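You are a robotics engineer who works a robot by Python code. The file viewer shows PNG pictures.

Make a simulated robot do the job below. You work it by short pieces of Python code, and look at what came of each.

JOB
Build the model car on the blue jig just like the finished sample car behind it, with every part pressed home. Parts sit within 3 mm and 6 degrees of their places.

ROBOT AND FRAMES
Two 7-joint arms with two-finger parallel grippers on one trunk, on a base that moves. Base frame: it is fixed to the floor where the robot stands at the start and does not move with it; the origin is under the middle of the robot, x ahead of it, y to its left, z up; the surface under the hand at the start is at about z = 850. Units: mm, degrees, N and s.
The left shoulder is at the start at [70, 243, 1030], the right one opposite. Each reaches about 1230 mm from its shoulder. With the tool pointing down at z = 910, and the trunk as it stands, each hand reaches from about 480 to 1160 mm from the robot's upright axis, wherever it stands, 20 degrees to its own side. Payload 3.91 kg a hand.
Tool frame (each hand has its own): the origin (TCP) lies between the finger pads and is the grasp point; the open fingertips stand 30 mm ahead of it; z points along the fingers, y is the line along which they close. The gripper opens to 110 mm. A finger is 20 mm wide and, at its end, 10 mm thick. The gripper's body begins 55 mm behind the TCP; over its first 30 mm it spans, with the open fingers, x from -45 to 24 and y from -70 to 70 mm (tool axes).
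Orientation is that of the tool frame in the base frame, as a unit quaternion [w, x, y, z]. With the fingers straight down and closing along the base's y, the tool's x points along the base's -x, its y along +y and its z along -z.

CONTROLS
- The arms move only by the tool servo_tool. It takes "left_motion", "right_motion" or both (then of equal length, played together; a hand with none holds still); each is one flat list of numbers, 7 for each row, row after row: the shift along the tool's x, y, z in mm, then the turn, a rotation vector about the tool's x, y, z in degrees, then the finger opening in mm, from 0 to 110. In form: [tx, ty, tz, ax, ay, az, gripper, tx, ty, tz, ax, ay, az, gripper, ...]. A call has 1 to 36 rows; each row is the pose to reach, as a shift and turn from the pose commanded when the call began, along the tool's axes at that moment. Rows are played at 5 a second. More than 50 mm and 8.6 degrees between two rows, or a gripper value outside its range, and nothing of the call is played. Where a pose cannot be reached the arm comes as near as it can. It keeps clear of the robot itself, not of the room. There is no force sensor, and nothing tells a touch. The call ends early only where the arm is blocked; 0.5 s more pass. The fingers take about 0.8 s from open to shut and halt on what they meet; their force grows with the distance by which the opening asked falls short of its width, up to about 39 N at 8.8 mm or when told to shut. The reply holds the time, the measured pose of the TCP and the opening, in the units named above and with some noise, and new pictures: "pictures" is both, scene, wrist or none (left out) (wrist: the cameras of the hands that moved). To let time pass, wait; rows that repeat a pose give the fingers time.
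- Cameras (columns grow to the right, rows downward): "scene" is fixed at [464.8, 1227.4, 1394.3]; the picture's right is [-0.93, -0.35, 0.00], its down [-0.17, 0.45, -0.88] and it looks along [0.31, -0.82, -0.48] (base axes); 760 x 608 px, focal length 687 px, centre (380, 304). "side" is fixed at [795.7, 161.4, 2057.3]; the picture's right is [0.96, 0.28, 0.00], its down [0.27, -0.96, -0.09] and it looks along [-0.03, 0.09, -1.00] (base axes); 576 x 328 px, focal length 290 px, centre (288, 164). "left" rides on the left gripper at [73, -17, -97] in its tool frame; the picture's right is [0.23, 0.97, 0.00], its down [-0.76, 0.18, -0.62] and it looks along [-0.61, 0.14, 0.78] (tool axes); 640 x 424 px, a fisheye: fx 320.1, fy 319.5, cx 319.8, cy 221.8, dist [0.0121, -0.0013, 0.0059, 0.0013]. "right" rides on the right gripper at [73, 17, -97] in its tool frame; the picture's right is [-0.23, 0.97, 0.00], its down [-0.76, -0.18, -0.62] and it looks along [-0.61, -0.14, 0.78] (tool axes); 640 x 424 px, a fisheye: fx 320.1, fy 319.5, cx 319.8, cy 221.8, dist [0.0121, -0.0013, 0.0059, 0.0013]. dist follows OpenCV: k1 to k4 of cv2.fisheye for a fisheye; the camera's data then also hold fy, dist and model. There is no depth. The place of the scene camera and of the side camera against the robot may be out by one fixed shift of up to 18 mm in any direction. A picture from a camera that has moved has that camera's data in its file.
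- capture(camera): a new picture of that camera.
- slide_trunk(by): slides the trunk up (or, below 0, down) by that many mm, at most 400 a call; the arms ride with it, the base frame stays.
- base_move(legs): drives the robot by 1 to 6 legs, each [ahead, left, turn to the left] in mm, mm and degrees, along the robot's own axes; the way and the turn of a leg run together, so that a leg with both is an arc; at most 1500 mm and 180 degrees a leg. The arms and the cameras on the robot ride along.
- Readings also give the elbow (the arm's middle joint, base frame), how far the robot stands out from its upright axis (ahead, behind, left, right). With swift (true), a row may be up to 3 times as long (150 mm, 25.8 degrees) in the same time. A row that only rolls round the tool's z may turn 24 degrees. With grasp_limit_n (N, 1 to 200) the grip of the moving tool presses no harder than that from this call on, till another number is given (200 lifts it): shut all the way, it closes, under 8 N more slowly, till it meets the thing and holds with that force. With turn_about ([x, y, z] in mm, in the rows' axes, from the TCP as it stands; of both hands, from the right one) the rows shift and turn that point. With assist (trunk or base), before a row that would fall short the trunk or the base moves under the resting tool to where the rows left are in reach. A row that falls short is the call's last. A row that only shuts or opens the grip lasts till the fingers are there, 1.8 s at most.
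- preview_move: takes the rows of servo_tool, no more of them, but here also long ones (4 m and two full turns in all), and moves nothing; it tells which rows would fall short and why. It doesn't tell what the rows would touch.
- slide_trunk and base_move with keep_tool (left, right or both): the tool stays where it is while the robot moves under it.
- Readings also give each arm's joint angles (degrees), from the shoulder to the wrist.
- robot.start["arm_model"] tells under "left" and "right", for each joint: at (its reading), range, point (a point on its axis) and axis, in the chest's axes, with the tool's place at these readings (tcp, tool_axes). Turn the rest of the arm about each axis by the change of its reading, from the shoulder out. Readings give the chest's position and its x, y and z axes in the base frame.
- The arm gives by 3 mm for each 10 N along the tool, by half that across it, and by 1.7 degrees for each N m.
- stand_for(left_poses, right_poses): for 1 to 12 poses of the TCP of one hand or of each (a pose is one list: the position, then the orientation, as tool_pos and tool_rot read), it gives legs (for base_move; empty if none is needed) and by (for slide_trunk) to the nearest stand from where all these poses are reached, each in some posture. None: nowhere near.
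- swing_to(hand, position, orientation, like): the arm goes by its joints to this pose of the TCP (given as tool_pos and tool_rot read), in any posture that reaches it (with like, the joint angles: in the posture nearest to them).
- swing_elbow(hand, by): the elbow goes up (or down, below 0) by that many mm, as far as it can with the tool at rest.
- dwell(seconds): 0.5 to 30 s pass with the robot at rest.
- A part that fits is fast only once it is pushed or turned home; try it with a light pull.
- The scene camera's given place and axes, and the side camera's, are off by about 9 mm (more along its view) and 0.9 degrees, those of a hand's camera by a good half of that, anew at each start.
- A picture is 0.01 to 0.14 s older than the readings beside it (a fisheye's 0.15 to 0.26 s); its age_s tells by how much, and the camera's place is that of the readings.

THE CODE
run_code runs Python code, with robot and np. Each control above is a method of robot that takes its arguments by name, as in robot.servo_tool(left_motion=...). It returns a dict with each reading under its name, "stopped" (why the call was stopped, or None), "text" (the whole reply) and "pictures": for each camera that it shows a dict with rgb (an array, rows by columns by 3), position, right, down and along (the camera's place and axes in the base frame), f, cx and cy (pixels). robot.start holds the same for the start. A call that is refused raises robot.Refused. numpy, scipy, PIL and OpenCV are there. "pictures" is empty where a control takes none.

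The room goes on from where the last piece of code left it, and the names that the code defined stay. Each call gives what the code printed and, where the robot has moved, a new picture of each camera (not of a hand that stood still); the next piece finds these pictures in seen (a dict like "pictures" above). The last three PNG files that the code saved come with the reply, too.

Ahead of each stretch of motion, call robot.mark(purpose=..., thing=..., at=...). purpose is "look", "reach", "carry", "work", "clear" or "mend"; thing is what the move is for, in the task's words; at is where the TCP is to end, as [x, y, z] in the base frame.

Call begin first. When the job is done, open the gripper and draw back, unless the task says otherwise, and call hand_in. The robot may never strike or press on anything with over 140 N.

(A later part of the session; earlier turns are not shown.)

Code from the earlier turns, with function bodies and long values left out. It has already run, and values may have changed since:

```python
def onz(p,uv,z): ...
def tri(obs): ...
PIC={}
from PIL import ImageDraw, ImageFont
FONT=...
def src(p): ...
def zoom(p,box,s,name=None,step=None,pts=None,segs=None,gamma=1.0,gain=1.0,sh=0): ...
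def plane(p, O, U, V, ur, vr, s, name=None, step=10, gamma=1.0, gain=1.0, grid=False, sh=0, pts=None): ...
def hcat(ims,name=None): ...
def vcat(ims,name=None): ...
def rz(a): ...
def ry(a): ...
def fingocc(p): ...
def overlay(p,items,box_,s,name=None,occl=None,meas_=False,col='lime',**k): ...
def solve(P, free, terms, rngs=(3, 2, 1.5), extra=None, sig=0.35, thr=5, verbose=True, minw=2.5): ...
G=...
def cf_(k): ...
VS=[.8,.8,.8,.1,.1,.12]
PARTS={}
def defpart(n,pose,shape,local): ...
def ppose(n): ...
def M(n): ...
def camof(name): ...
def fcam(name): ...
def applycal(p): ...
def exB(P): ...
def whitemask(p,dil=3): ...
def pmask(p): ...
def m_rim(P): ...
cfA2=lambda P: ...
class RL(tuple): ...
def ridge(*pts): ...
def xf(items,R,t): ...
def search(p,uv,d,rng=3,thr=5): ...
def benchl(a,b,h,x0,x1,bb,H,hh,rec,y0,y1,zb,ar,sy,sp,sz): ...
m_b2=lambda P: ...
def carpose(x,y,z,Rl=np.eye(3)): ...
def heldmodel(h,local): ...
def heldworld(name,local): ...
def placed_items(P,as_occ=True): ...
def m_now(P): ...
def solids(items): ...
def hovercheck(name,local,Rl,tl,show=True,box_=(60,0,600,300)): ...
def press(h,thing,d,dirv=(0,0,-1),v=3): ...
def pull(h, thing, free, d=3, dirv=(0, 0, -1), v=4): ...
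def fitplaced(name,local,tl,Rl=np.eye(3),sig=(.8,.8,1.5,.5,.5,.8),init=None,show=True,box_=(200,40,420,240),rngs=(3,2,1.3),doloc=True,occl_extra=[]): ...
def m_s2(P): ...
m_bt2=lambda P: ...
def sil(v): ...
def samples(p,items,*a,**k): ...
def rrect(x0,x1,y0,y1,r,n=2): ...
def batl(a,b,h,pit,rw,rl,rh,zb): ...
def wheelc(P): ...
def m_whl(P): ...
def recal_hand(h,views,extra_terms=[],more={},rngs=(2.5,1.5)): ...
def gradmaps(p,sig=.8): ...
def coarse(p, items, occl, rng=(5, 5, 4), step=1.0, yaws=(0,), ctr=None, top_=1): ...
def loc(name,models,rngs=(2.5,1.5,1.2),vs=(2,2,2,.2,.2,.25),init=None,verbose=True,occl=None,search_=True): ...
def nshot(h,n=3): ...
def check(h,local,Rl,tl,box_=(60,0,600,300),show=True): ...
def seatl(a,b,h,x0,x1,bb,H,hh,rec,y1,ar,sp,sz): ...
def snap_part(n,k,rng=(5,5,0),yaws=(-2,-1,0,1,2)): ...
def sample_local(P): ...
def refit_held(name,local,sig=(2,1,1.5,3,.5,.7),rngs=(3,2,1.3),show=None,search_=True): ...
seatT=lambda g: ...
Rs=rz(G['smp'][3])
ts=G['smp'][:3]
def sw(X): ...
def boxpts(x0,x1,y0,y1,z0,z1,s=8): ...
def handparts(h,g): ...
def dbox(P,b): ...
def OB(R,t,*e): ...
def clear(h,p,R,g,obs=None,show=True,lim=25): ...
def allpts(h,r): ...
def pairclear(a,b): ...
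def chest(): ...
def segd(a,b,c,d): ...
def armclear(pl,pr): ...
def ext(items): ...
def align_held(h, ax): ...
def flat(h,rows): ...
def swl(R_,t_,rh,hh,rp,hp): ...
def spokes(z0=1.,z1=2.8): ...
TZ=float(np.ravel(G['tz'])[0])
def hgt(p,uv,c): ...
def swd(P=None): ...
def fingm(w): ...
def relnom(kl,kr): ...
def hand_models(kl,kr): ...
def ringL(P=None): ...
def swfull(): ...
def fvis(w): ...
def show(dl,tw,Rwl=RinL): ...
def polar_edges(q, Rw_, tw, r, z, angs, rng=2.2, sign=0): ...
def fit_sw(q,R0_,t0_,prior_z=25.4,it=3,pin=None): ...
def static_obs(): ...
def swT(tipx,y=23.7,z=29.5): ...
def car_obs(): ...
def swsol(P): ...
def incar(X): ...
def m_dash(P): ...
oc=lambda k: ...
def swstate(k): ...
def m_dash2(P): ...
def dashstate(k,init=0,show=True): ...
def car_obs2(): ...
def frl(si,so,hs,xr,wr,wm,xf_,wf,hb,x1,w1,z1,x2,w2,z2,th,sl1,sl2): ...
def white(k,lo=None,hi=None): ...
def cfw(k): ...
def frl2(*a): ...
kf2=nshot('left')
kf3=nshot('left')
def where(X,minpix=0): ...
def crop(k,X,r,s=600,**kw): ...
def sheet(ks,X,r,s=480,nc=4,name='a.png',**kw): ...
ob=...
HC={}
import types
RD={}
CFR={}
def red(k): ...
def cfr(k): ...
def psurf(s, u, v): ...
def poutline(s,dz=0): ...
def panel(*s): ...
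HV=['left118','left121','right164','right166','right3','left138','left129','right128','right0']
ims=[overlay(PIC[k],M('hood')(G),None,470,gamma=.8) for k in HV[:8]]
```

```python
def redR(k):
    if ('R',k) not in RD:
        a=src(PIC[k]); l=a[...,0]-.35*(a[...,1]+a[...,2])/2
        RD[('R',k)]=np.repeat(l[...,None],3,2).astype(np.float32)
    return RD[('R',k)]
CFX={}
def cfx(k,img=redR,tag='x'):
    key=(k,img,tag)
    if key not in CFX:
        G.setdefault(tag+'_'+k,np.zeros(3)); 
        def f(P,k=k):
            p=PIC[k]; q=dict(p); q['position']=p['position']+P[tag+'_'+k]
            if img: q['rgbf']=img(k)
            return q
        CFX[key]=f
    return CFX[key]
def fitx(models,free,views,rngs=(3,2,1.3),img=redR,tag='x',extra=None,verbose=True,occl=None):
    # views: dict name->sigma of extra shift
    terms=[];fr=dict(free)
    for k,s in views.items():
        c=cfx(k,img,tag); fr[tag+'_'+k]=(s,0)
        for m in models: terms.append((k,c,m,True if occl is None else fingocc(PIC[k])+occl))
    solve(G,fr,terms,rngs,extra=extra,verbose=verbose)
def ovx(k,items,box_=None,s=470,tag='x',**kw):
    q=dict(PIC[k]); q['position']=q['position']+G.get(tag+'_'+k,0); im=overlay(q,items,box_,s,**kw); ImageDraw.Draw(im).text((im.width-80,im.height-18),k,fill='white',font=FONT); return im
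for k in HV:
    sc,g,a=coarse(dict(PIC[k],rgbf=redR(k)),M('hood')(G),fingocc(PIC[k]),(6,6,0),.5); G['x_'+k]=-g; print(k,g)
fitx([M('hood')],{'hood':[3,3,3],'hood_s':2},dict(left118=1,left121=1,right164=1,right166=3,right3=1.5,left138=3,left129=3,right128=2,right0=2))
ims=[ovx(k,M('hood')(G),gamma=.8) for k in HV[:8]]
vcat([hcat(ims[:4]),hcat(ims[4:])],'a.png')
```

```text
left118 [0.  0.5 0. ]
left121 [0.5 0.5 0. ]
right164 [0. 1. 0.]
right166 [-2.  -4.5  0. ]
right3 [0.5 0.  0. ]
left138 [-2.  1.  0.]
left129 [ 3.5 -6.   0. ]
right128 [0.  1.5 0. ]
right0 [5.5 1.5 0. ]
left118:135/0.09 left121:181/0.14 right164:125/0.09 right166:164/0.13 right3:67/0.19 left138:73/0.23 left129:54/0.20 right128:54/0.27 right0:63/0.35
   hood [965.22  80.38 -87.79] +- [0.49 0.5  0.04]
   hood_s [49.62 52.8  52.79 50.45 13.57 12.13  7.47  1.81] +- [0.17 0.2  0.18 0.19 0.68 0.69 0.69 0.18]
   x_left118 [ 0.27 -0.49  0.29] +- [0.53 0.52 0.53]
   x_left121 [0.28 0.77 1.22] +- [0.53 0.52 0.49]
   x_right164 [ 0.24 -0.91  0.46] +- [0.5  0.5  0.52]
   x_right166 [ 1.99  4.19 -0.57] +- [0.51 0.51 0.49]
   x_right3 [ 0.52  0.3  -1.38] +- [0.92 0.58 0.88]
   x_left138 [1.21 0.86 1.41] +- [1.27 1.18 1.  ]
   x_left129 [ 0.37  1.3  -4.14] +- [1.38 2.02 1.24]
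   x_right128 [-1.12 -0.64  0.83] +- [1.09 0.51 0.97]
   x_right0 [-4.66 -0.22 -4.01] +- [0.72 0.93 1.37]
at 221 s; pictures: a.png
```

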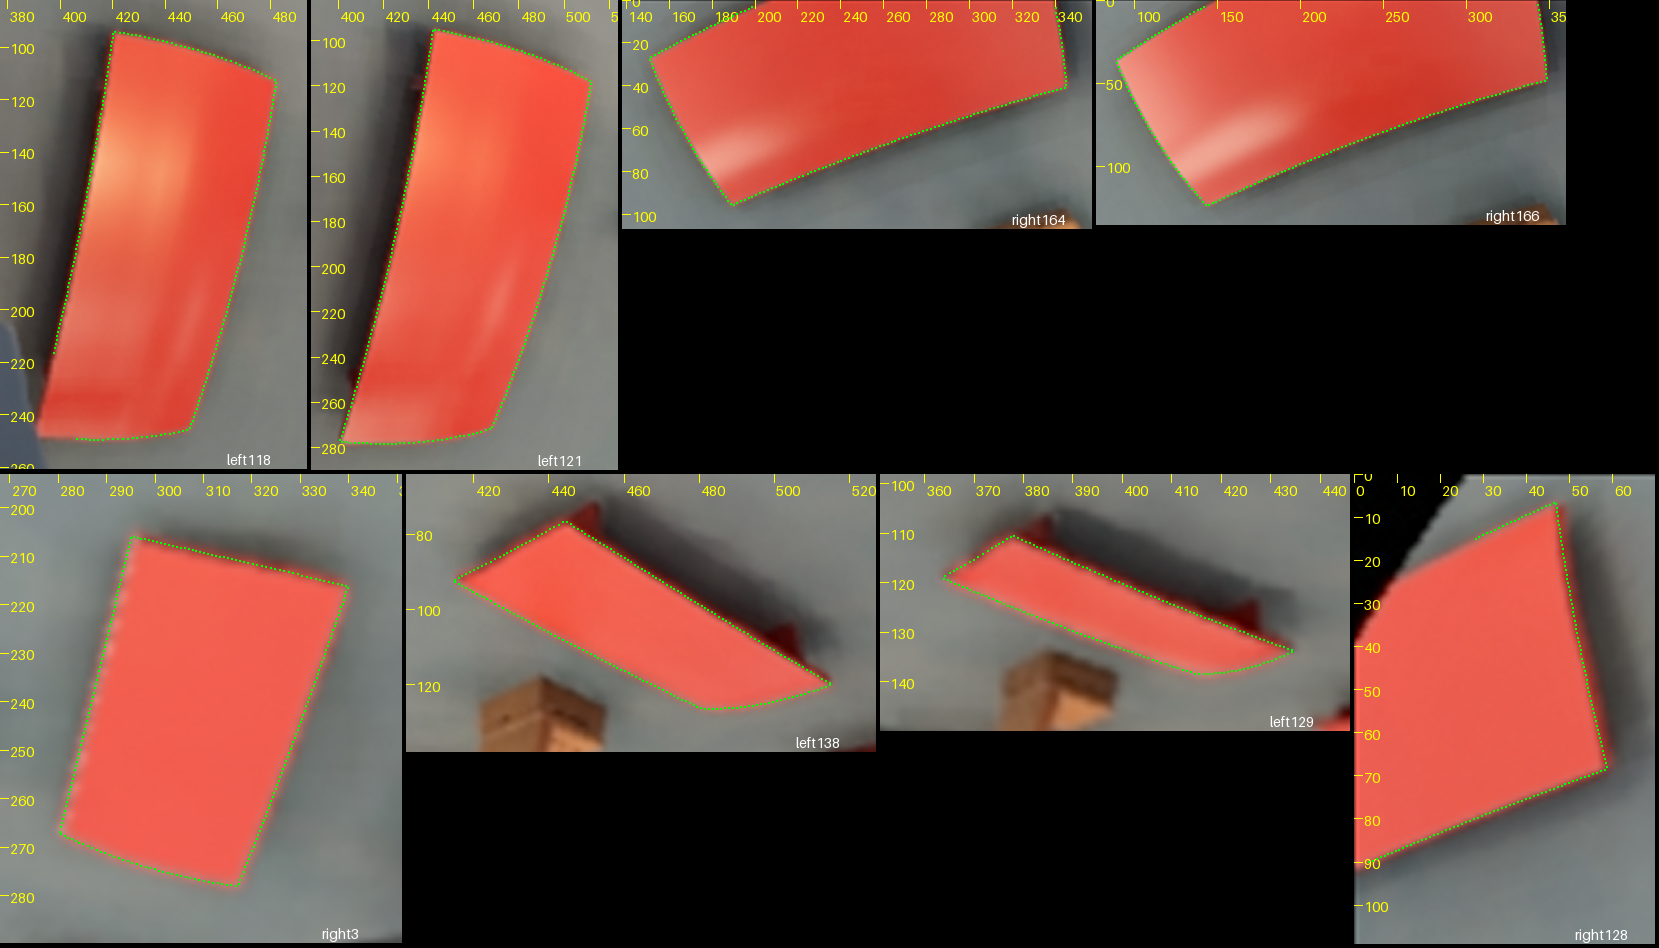

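```python
print(onz(PIC['right1'],np.array([(464,75),(498,78),(490,124),(458,122)]),857))
print(onz(PIC['left136'],np.array([(508,141),(548,132),(564,157),(527,162)]),857))
print(onz(PIC['right142'],np.array([(151,17),(288,36)]),857))
print(onz(PIC['right164'],np.array([(427,24),(519,36)]),857))
print(onz(PIC['left118'],np.array([(495,38)]),857))
print([(o[0],o[1]) for o in where((830,452,860))])
sheet(['right171','right169','left25','left156','right147','right119','leftB','scene11'],(830,452,860),70,name='a.png',gamma=.8)
```

```text
[[1070.52   60.49  857.  ]
 [1080.55  116.88  857.  ]
 [1154.65  102.95  857.  ]
 [1143.37   47.22  857.  ]]
[[1066.49   59.59  857.  ]
 [1072.45  116.61  857.  ]
 [1151.02  100.35  857.  ]
 [1140.68   42.98  857.  ]]
[[1069.51   57.1   857.  ]
 [1142.86   43.11  857.  ]]
[[1070.44   59.72  857.  ]
 [1144.63   44.92  857.  ]]
[[1069.86   59.68  857.  ]]
[(np.float64(0.79), 'right171'), (np.float64(0.79), 'right172'), (np.float64(0.81), 'right170'), (np.float64(0.83), 'right169'), (np.float64(1.05), 'left25'), (np.float64(1.07), 'left156'), (np.float64(1.11), 'right150'), (np.float64(1.11), 'right152'), (np.float64(1.14), 'right147'), (np.float64(1.15), 'right120'), (np.float64(1.15), 'right122'), (np.float64(1.19), 'left118'), (np.float64(1.19), 'right119'), (np.float64(1.28), 'leftB'), (np.float64(1.44), 'left2'), (np.float64(1.48), 'left1'), (np.float64(1.49), 'scene0'), (np.float64(1.49), 'scene1'), (np.float64(1.49), 'scene4'), (np.float64(1.49), 'scene5'), (np.float64(1.49), 'scene6'), (np.float64(1.49), 'scene7'), (np.float64(1.49), 'scene8'), (np.float64(1.49), 'scene9'), (np.float64(1.49), 'scene10'), (np.float64(1.49), 'scene11'), (np.float64(1.62), 'left0'), (np.float64(1.65), 'right2'), (np.float64(1.65), 'right3'), (np.float64(1.65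), 'right4'), (np.float64(1.65), 'right5'), (np.float64(1.65), 'right6'), (np.float64(4.25), 'side0'), (np.float64(4.25), 'side11')]
at 221 s; pictures: a.png
```

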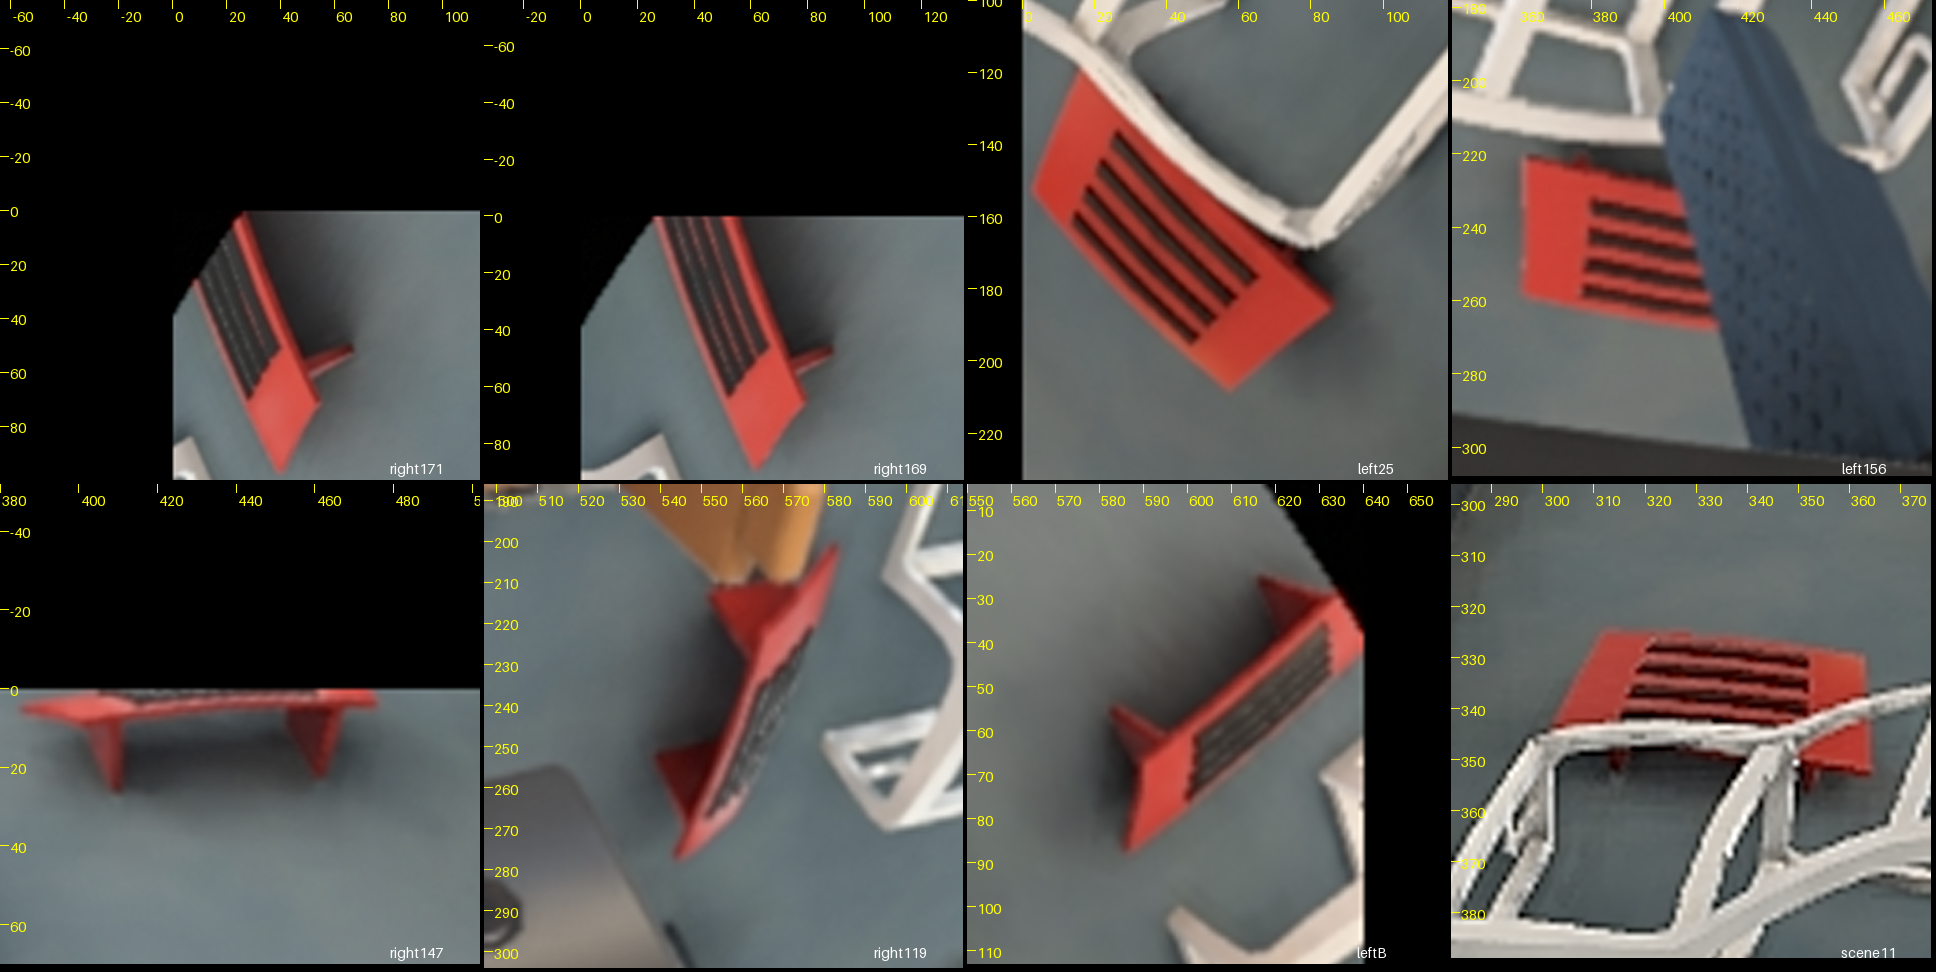

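```python
ob={'FL':[('left25',(3,152)),('left156',(361,258.5)),('right171',(54.5,72)),('scene11',(362.5,329.5)),('right169',(79,66))],
'FR':[('left25',(57.5,208)),('scene11',(311.5,324.5)),('leftB',(591,68))],
'RL':[('left156',(362,220.5)),('right171',(40,97)),('scene11',(364.5,352.5)),('right169',(61,89))],
'RR':[('left25',(86,185)),('leftB',(586,88)),('right119',(544,278))]}
LC={}
for c,o in ob.items():
    X,r=tri([(PIC[k],np.array(uv)) for k,uv in o]); LC[c]=X; print(c,X,r)
defpart('roof',(1110,80,79.5),(57,39,39,39,7,9,7,1.5),panel)
RV=dict(right142=1.5,right157=1.5,right164=1.5,left118=1,left121=1,right1=3,left136=2,left134=2,right159=3,left129=3)
for k in RV: G.setdefault('x_'+k,np.zeros(3))
ims=[ovx(k,M('roof')(G),gamma=.8) for k in ['right142','right164','left118','right1','left136','left134','right159','left129']]
vcat([hcat(ims[:4]),hcat(ims[4:])],'a.png')
```

```text
FL [785.79 425.68 877.01] [array([-0.6, -0.1]), array([0.1, 0.1]), array([-0.7, -0.9]), array([0.7, 0.4]), array([-0.1, -1.1])]
FR [862.75 440.74 877.44] [array([-0.6, -0. ]), array([0.6, 0.1]), array([-0.9,  0.9])]
RL [770.8  457.34 859.61] [array([0. , 0.2]), array([-0.5,  0. ]), array([-0.1,  0.1]), array([0.5, 0.2])]
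RR [870.78 467.27 861.93] [array([-2. ,  9.4]), array([-4.4, -1.5]), array([ 6.3, -6.6])]
at 221 s; pictures: a.png
```

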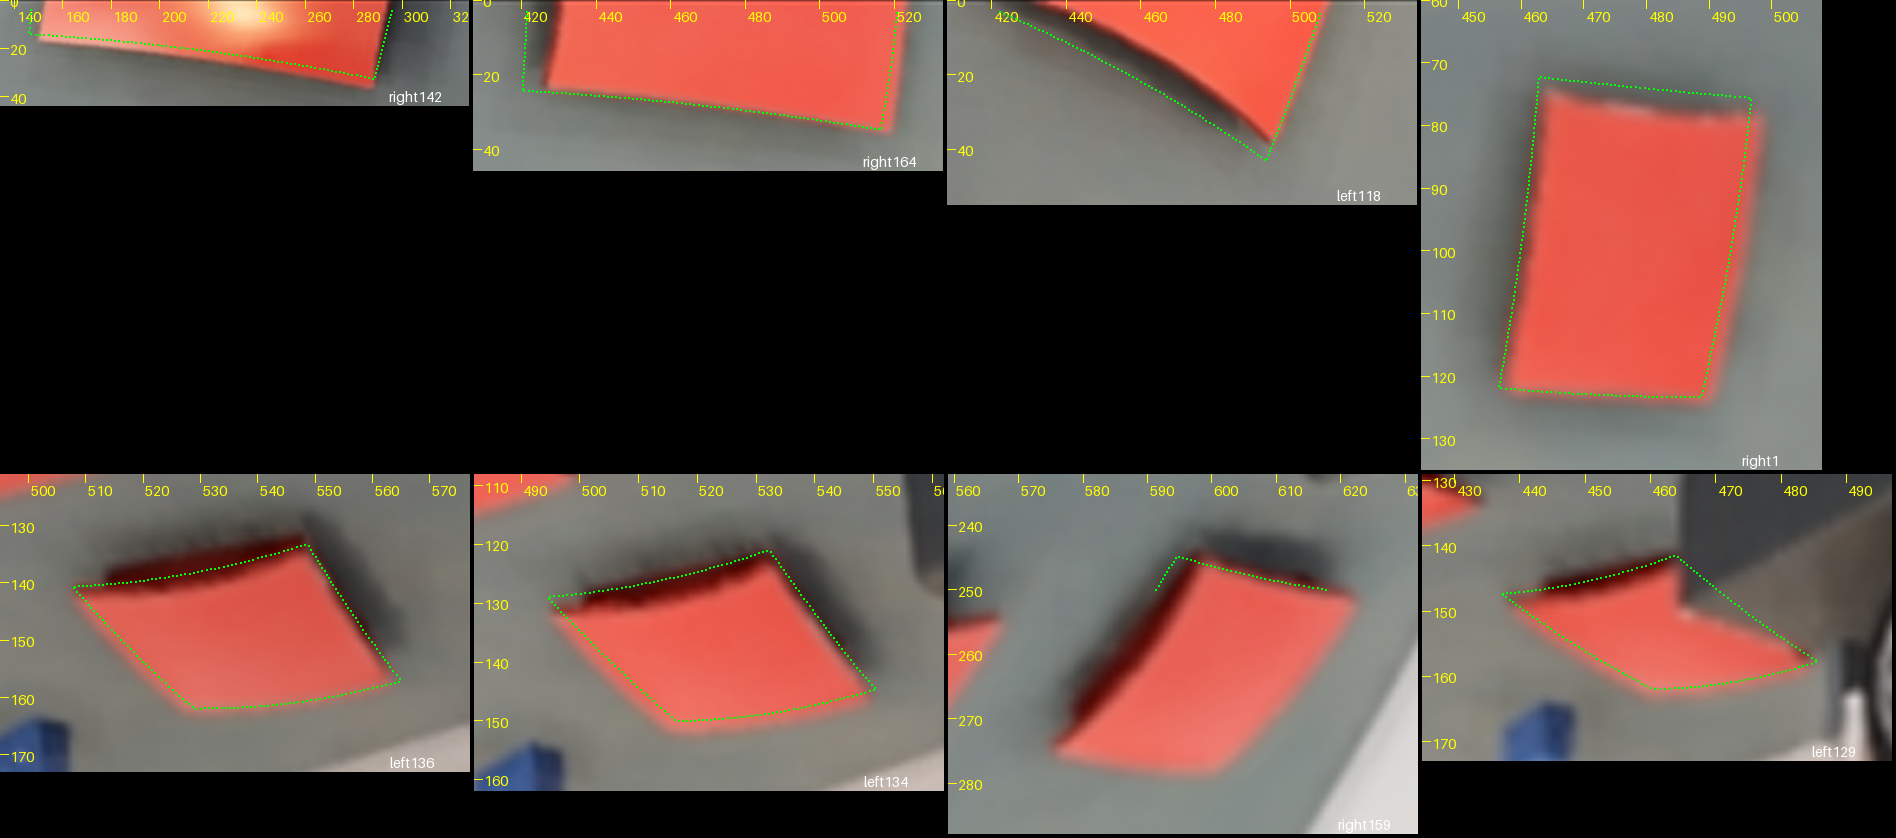

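```python
G['roof']=np.array([1110.5,80,79.5]); G['roof_s']=np.array([57,37.5,37.5,39,7,9.5,7,1.8])
RV=dict(right142=1.5,right157=1.5,right164=1.,left118=1,left121=1,right1=3,left136=2,left134=2,right159=3,right166=3,left138=2)
for k in RV:
    sc,g,a=coarse(dict(PIC[k],rgbf=redR(k)),M('roof')(G),fingocc(PIC[k]),(4,4,0),.5); G['x_'+k]=-g
for it in range(2): fitx([M('roof'),M('hood')],{'roof':[3,3,3],'roof_s':2,'hood':[3,3,3],'hood_s':2},RV,verbose=it)
ims=[ovx(k,M('roof')(G),gamma=.8) for k in ['right142','right164','left118','right1','left136','left134','right159','right166']]
vcat([hcat(ims[:4]),hcat(ims[4:])],'a.png')
c=(LC['FL']+LC['FR'])/2; fw=LC['FR']-LC['FL']; yaw=np.degrees(np.arctan2(fw[1],fw[0]))-90; f=rz(yaw)[:,0]
L=(LC['FL']-LC['RL'])@f; ctr=c-f*L/2; print(yaw,L,ctr,np.linalg.norm(fw)/2,(LC['RL']-ctr)@rz(yaw)[:,1])
defpart('louv',(ctr[0],ctr[1],yaw),(L,47.5,43,39.2,10.2,20.5,27.7,1.8),panel)
LV=dict(right171=1,right169=1,left25=2,left156=1,leftB=2,scene11=3,right119=3)
for k in LV: G.setdefault('x_'+k,np.zeros(3))
ims=[ovx(k,M('louv')(G),gamma=.8) for k in LV]
vcat([hcat(ims[:4]),hcat(ims[4:])],'b.png')
```

```text
right142:70/0.09 right142:38/0.17 right157:75/0.08 right157:34/0.23 right164:51/0.08 right164:125/0.08 left118:36/0.17 left118:136/0.12 left121:24/0.20 left121:180/0.13 right1:48/0.15 right1:31/0.63 left136:41/0.24 left136:72/0.18 left134:35/0.18 left134:69/0.17 right159:7/0.11 right159:0/0.00 right166:66/0.27 right166:164/0.16 left138:41/0.24 left138:72/0.20
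   roof [1111.68   80.05   78.85] +- [0.55 0.49 0.08]
   roof_s [58.36 37.65 36.02 38.26  8.65 11.4   8.07  1.32] +- [0.3  0.16 0.16 0.44 0.57 0.59 0.62 0.41]
   hood [964.91  79.73 -87.79] +- [0.46 0.47 0.04]
   hood_s [49.45 52.66 52.35 50.18 12.82 12.3   6.93  1.7 ] +- [0.15 0.18 0.16 0.17 0.55 0.55 0.56 0.16]
   x_right142 [0.34 1.36 0.97] +- [0.63 0.5  0.57]
   x_right157 [0.3  1.59 1.28] +- [0.63 0.5  0.54]
   x_right164 [-0.16 -1.57 -0.87] +- [0.46 0.47 0.46]
   x_left118 [-0.25 -1.26 -0.64] +- [0.46 0.47 0.48]
   x_left121 [-0.31 -0.03  0.26] +- [0.46 0.47 0.43]
   x_right1 [-0.81 -1.39 -0.19] +- [0.75 1.04 1.77]
   x_left136 [0.85 2.36 1.12] +- [0.97 0.76 0.64]
   x_left134 [ 0.38  1.83 -1.05] +- [1.   0.82 0.69]
   x_right159 [-1.51 -0.41 -2.13] +- [2.38 1.49 1.56]
   x_right166 [ 1.43  3.54 -1.85] +- [0.46 0.48 0.42]
   x_left138 [0.93 1.23 1.65] +- [0.99 0.76 0.64]
-78.92842437979037 33.950108541661706 [821.01 449.87 877.23] 39.21042412166773 -47.84354977742534
at 221 s; pictures: a.png, b.png
```

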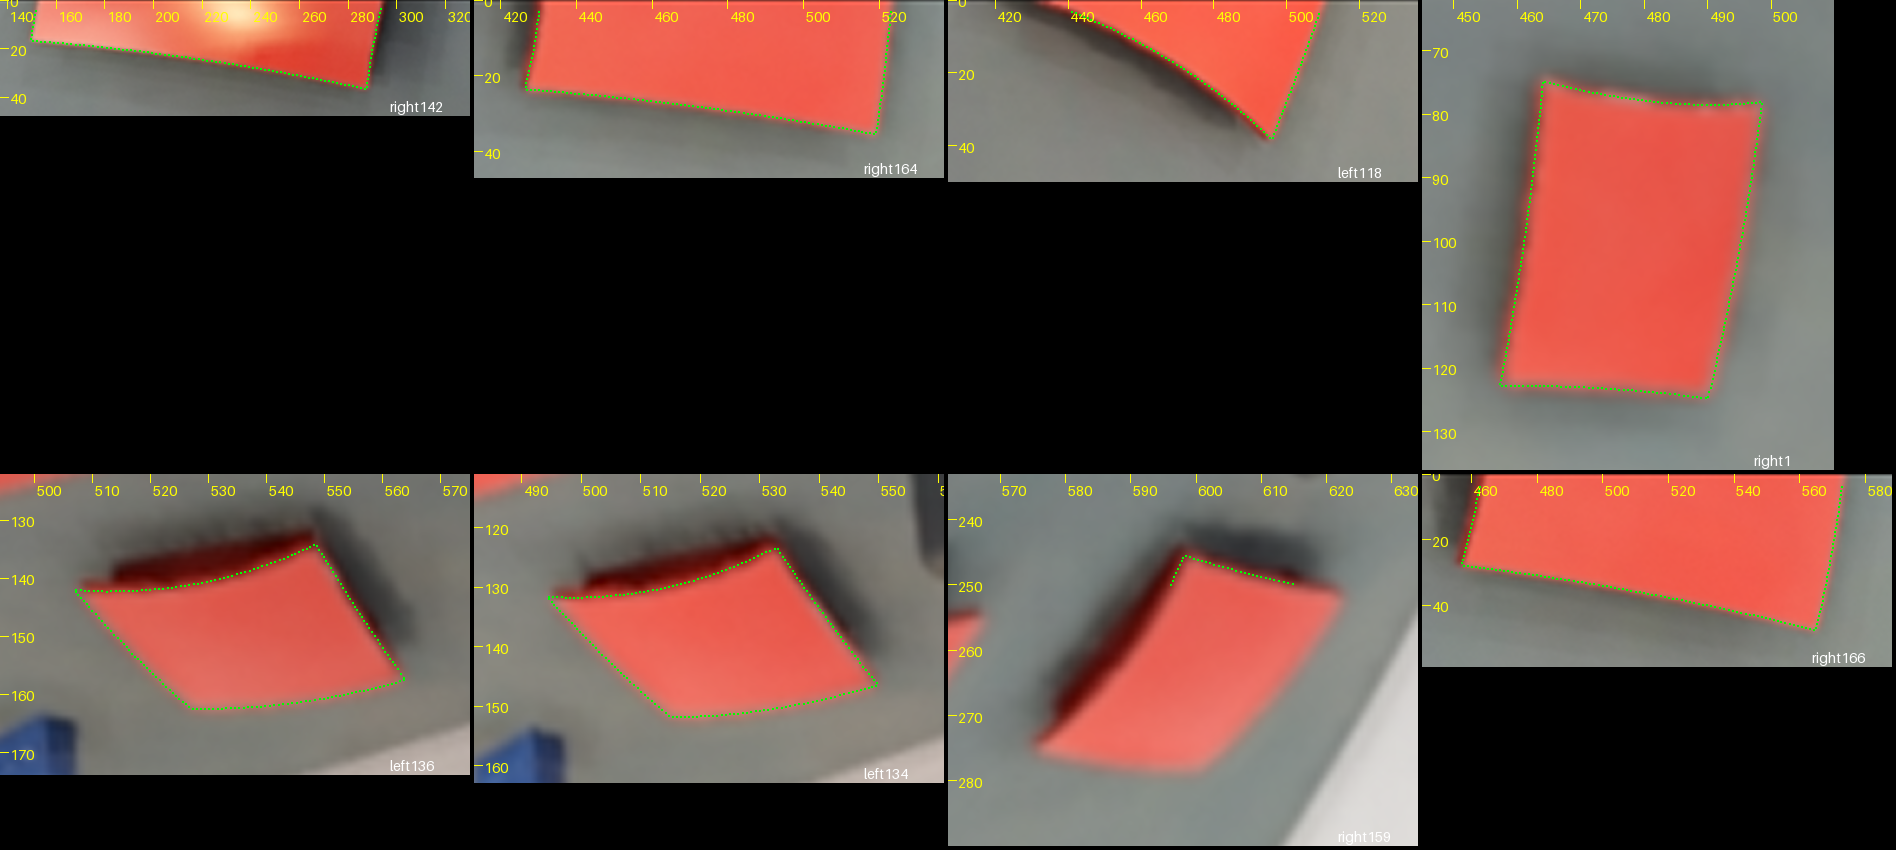

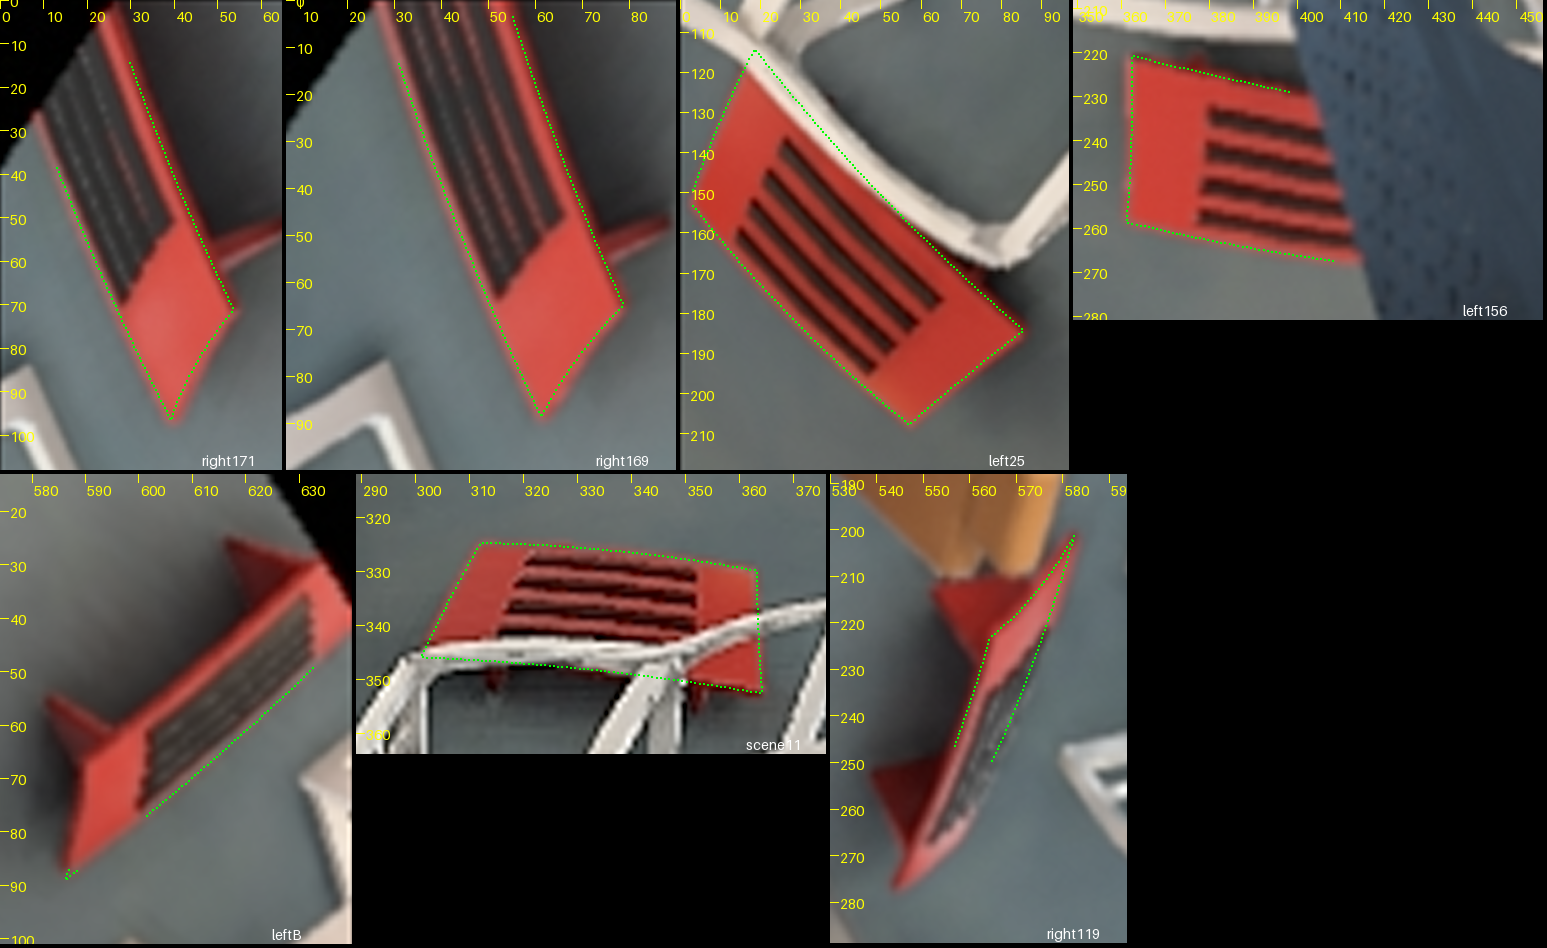

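```python
LV=dict(right171=1,right169=1,left25=2,left156=1,right147=2)
G.setdefault('x_right147',np.zeros(3))
fitx([M('louv')],{'louv':[2,2,2],'louv_s':1},LV,rngs=(2,1.3))
G['sh']=np.array([91.,0,39.5,0]); G['sr']=np.array([-31.,0,71,0]); G['sl']=np.array([-86.,0,48,0])
def smp_panel(n,key):
    def m(P): return xf(xf(PARTS[n]['local'](P),ry(P[key][3]),P[key][:3]),Rs,ts)
    return m
MS={'hood':smp_panel('hood','sh'),'roof':smp_panel('roof','sr'),'louv':smp_panel('louv','sl')}
allS=lambda:sum([m(G) for m in MS.values()],[])
hcat([ovx('leftA',allS(),(100,0,560,200),1900,gamma=.8)],'a.png')
hcat([ovx('leftB',allS(),(220,0,600,280),1500,gamma=.8)],'b.png')
hcat([ovx('scene11',allS(),(170,185,300,260),900,gamma=.8),ovx('left129',allS(),(480,170,640,250),900,gamma=.8)],'c.png')
```

```text
right171:54/0.18 right169:57/0.24 left25:74/0.23 left156:40/0.28 right147:35/0.67
   louv [820.66 449.5  -78.8 ] +- [0.65 0.66 0.27]
   louv_s [33.33 48.18 43.45 39.26  9.99 19.85 28.35  1.39] +- [0.18 0.41 0.3  0.45 0.52 0.67 0.52 0.32]
   x_right171 [ 0.29 -0.03 -0.07] +- [0.57 0.75 0.84]
   x_right169 [-0.24  0.15  0.22] +- [0.58 0.73 0.86]
   x_left25 [-0.77  0.31 -0.11] +- [0.74 1.46 1.05]
   x_left156 [ 0.1  -0.19 -0.05] +- [0.66 0.76 0.84]
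   x_right147 [0.52 0.36 0.52] +- [1.41 1.67 1.22]
at 221 s; pictures: a.png, b.png, c.png
```

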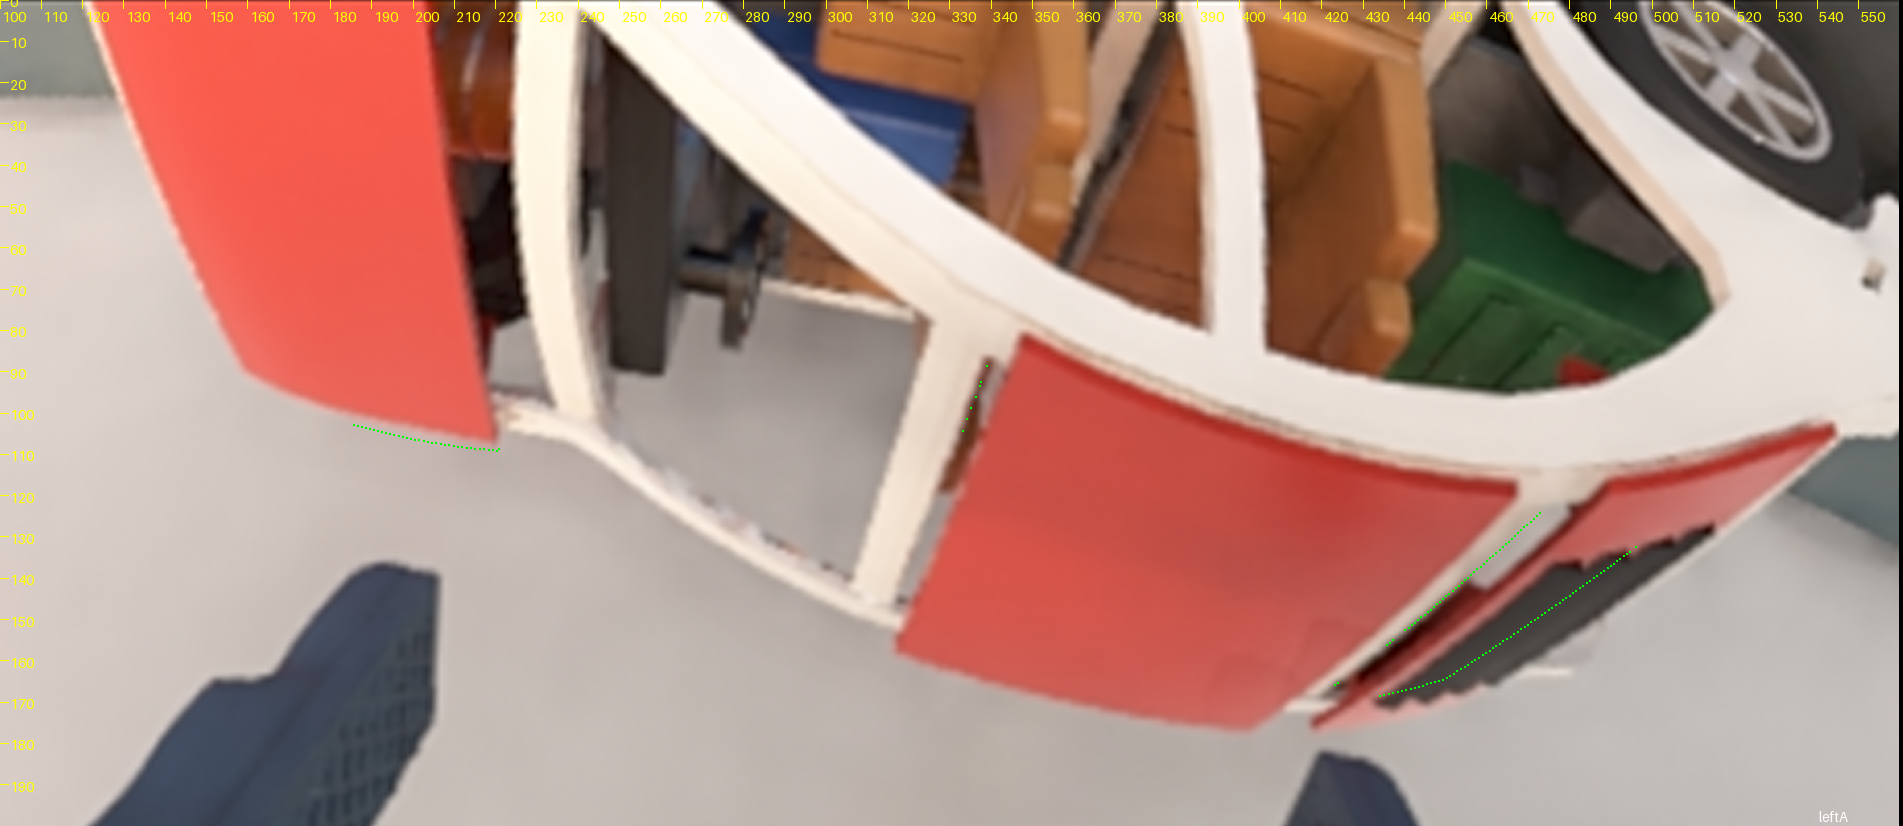

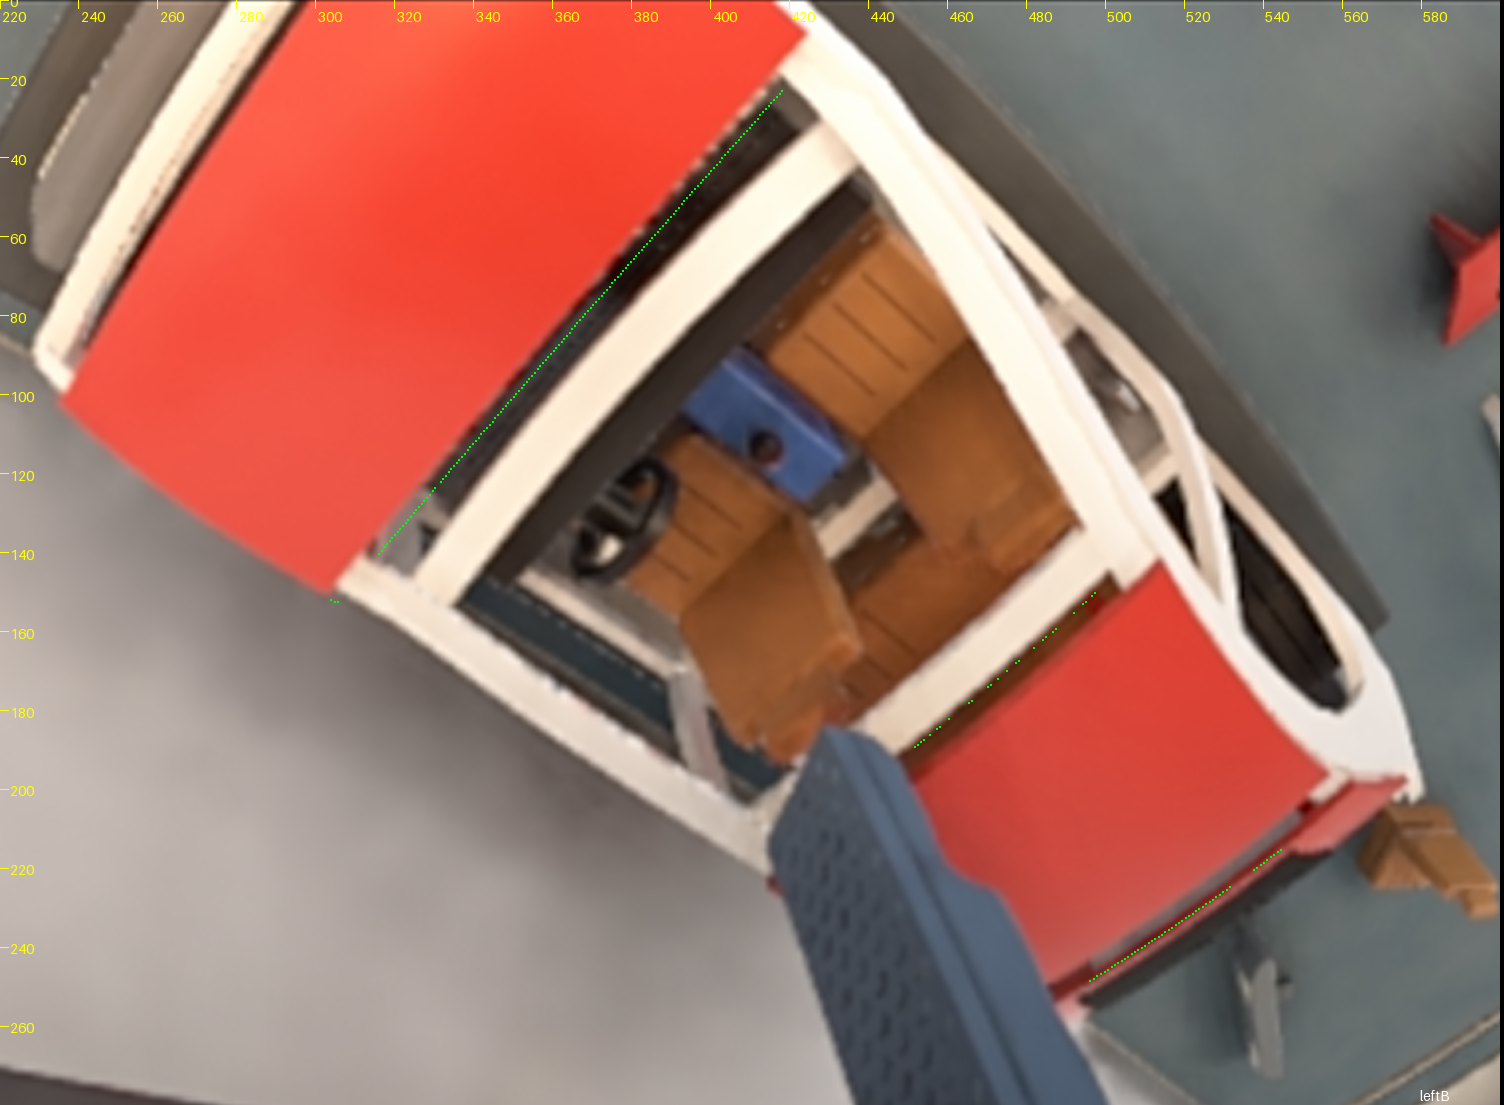

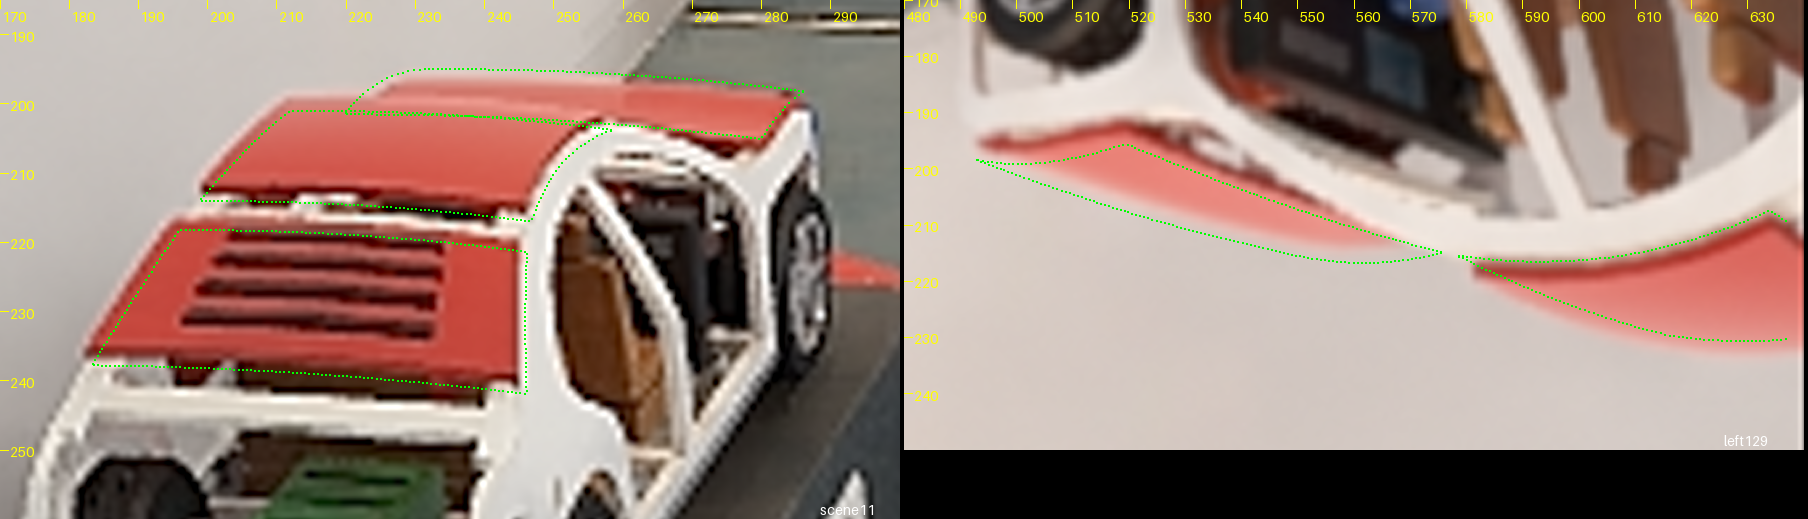

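```python
def xv(k,tag='x'):
    q=dict(PIC[k]); q['position']=q['position']+G.get(tag+'_'+k,0); q.pop('imask',None); return q
def inpart(n,X): R,t=ppose(n); return (np.atleast_2d(X)-t)@R
hcat([zoom(PIC['left138'],(435,62,465,92),20,gamma=.6),zoom(PIC['left138'],(485,95,520,125),20,gamma=.6),zoom(PIC['left138'],(500,122,555,152),12,gamma=.6)],'a.png')
hcat([zoom(PIC['right171'],(30,35,80,85),12,gamma=.7),zoom(PIC['leftB'],(575,15,640,95),8,gamma=.7),zoom(PIC['right119'],(530,195,590,285),7,gamma=.7)],'b.png')
# frame seen from above at several heights, in frame axes
def frplane(k,z,xr,yr,s,**kw):
    R,t=ppose('fr'); return plane(PIC[k],t+[0,0,z],R[:,0],R[:,1],xr,yr,s,**kw)
hcat([frplane(kf2,49,(40,135),(-60,60),6),frplane(kf2,41,(40,135),(-60,60),6),frplane(kf2,51,(-145,-60),(-60,60),6)],'c.png')
```

```text
at 221 s; pictures: a.png, b.png, c.png
```

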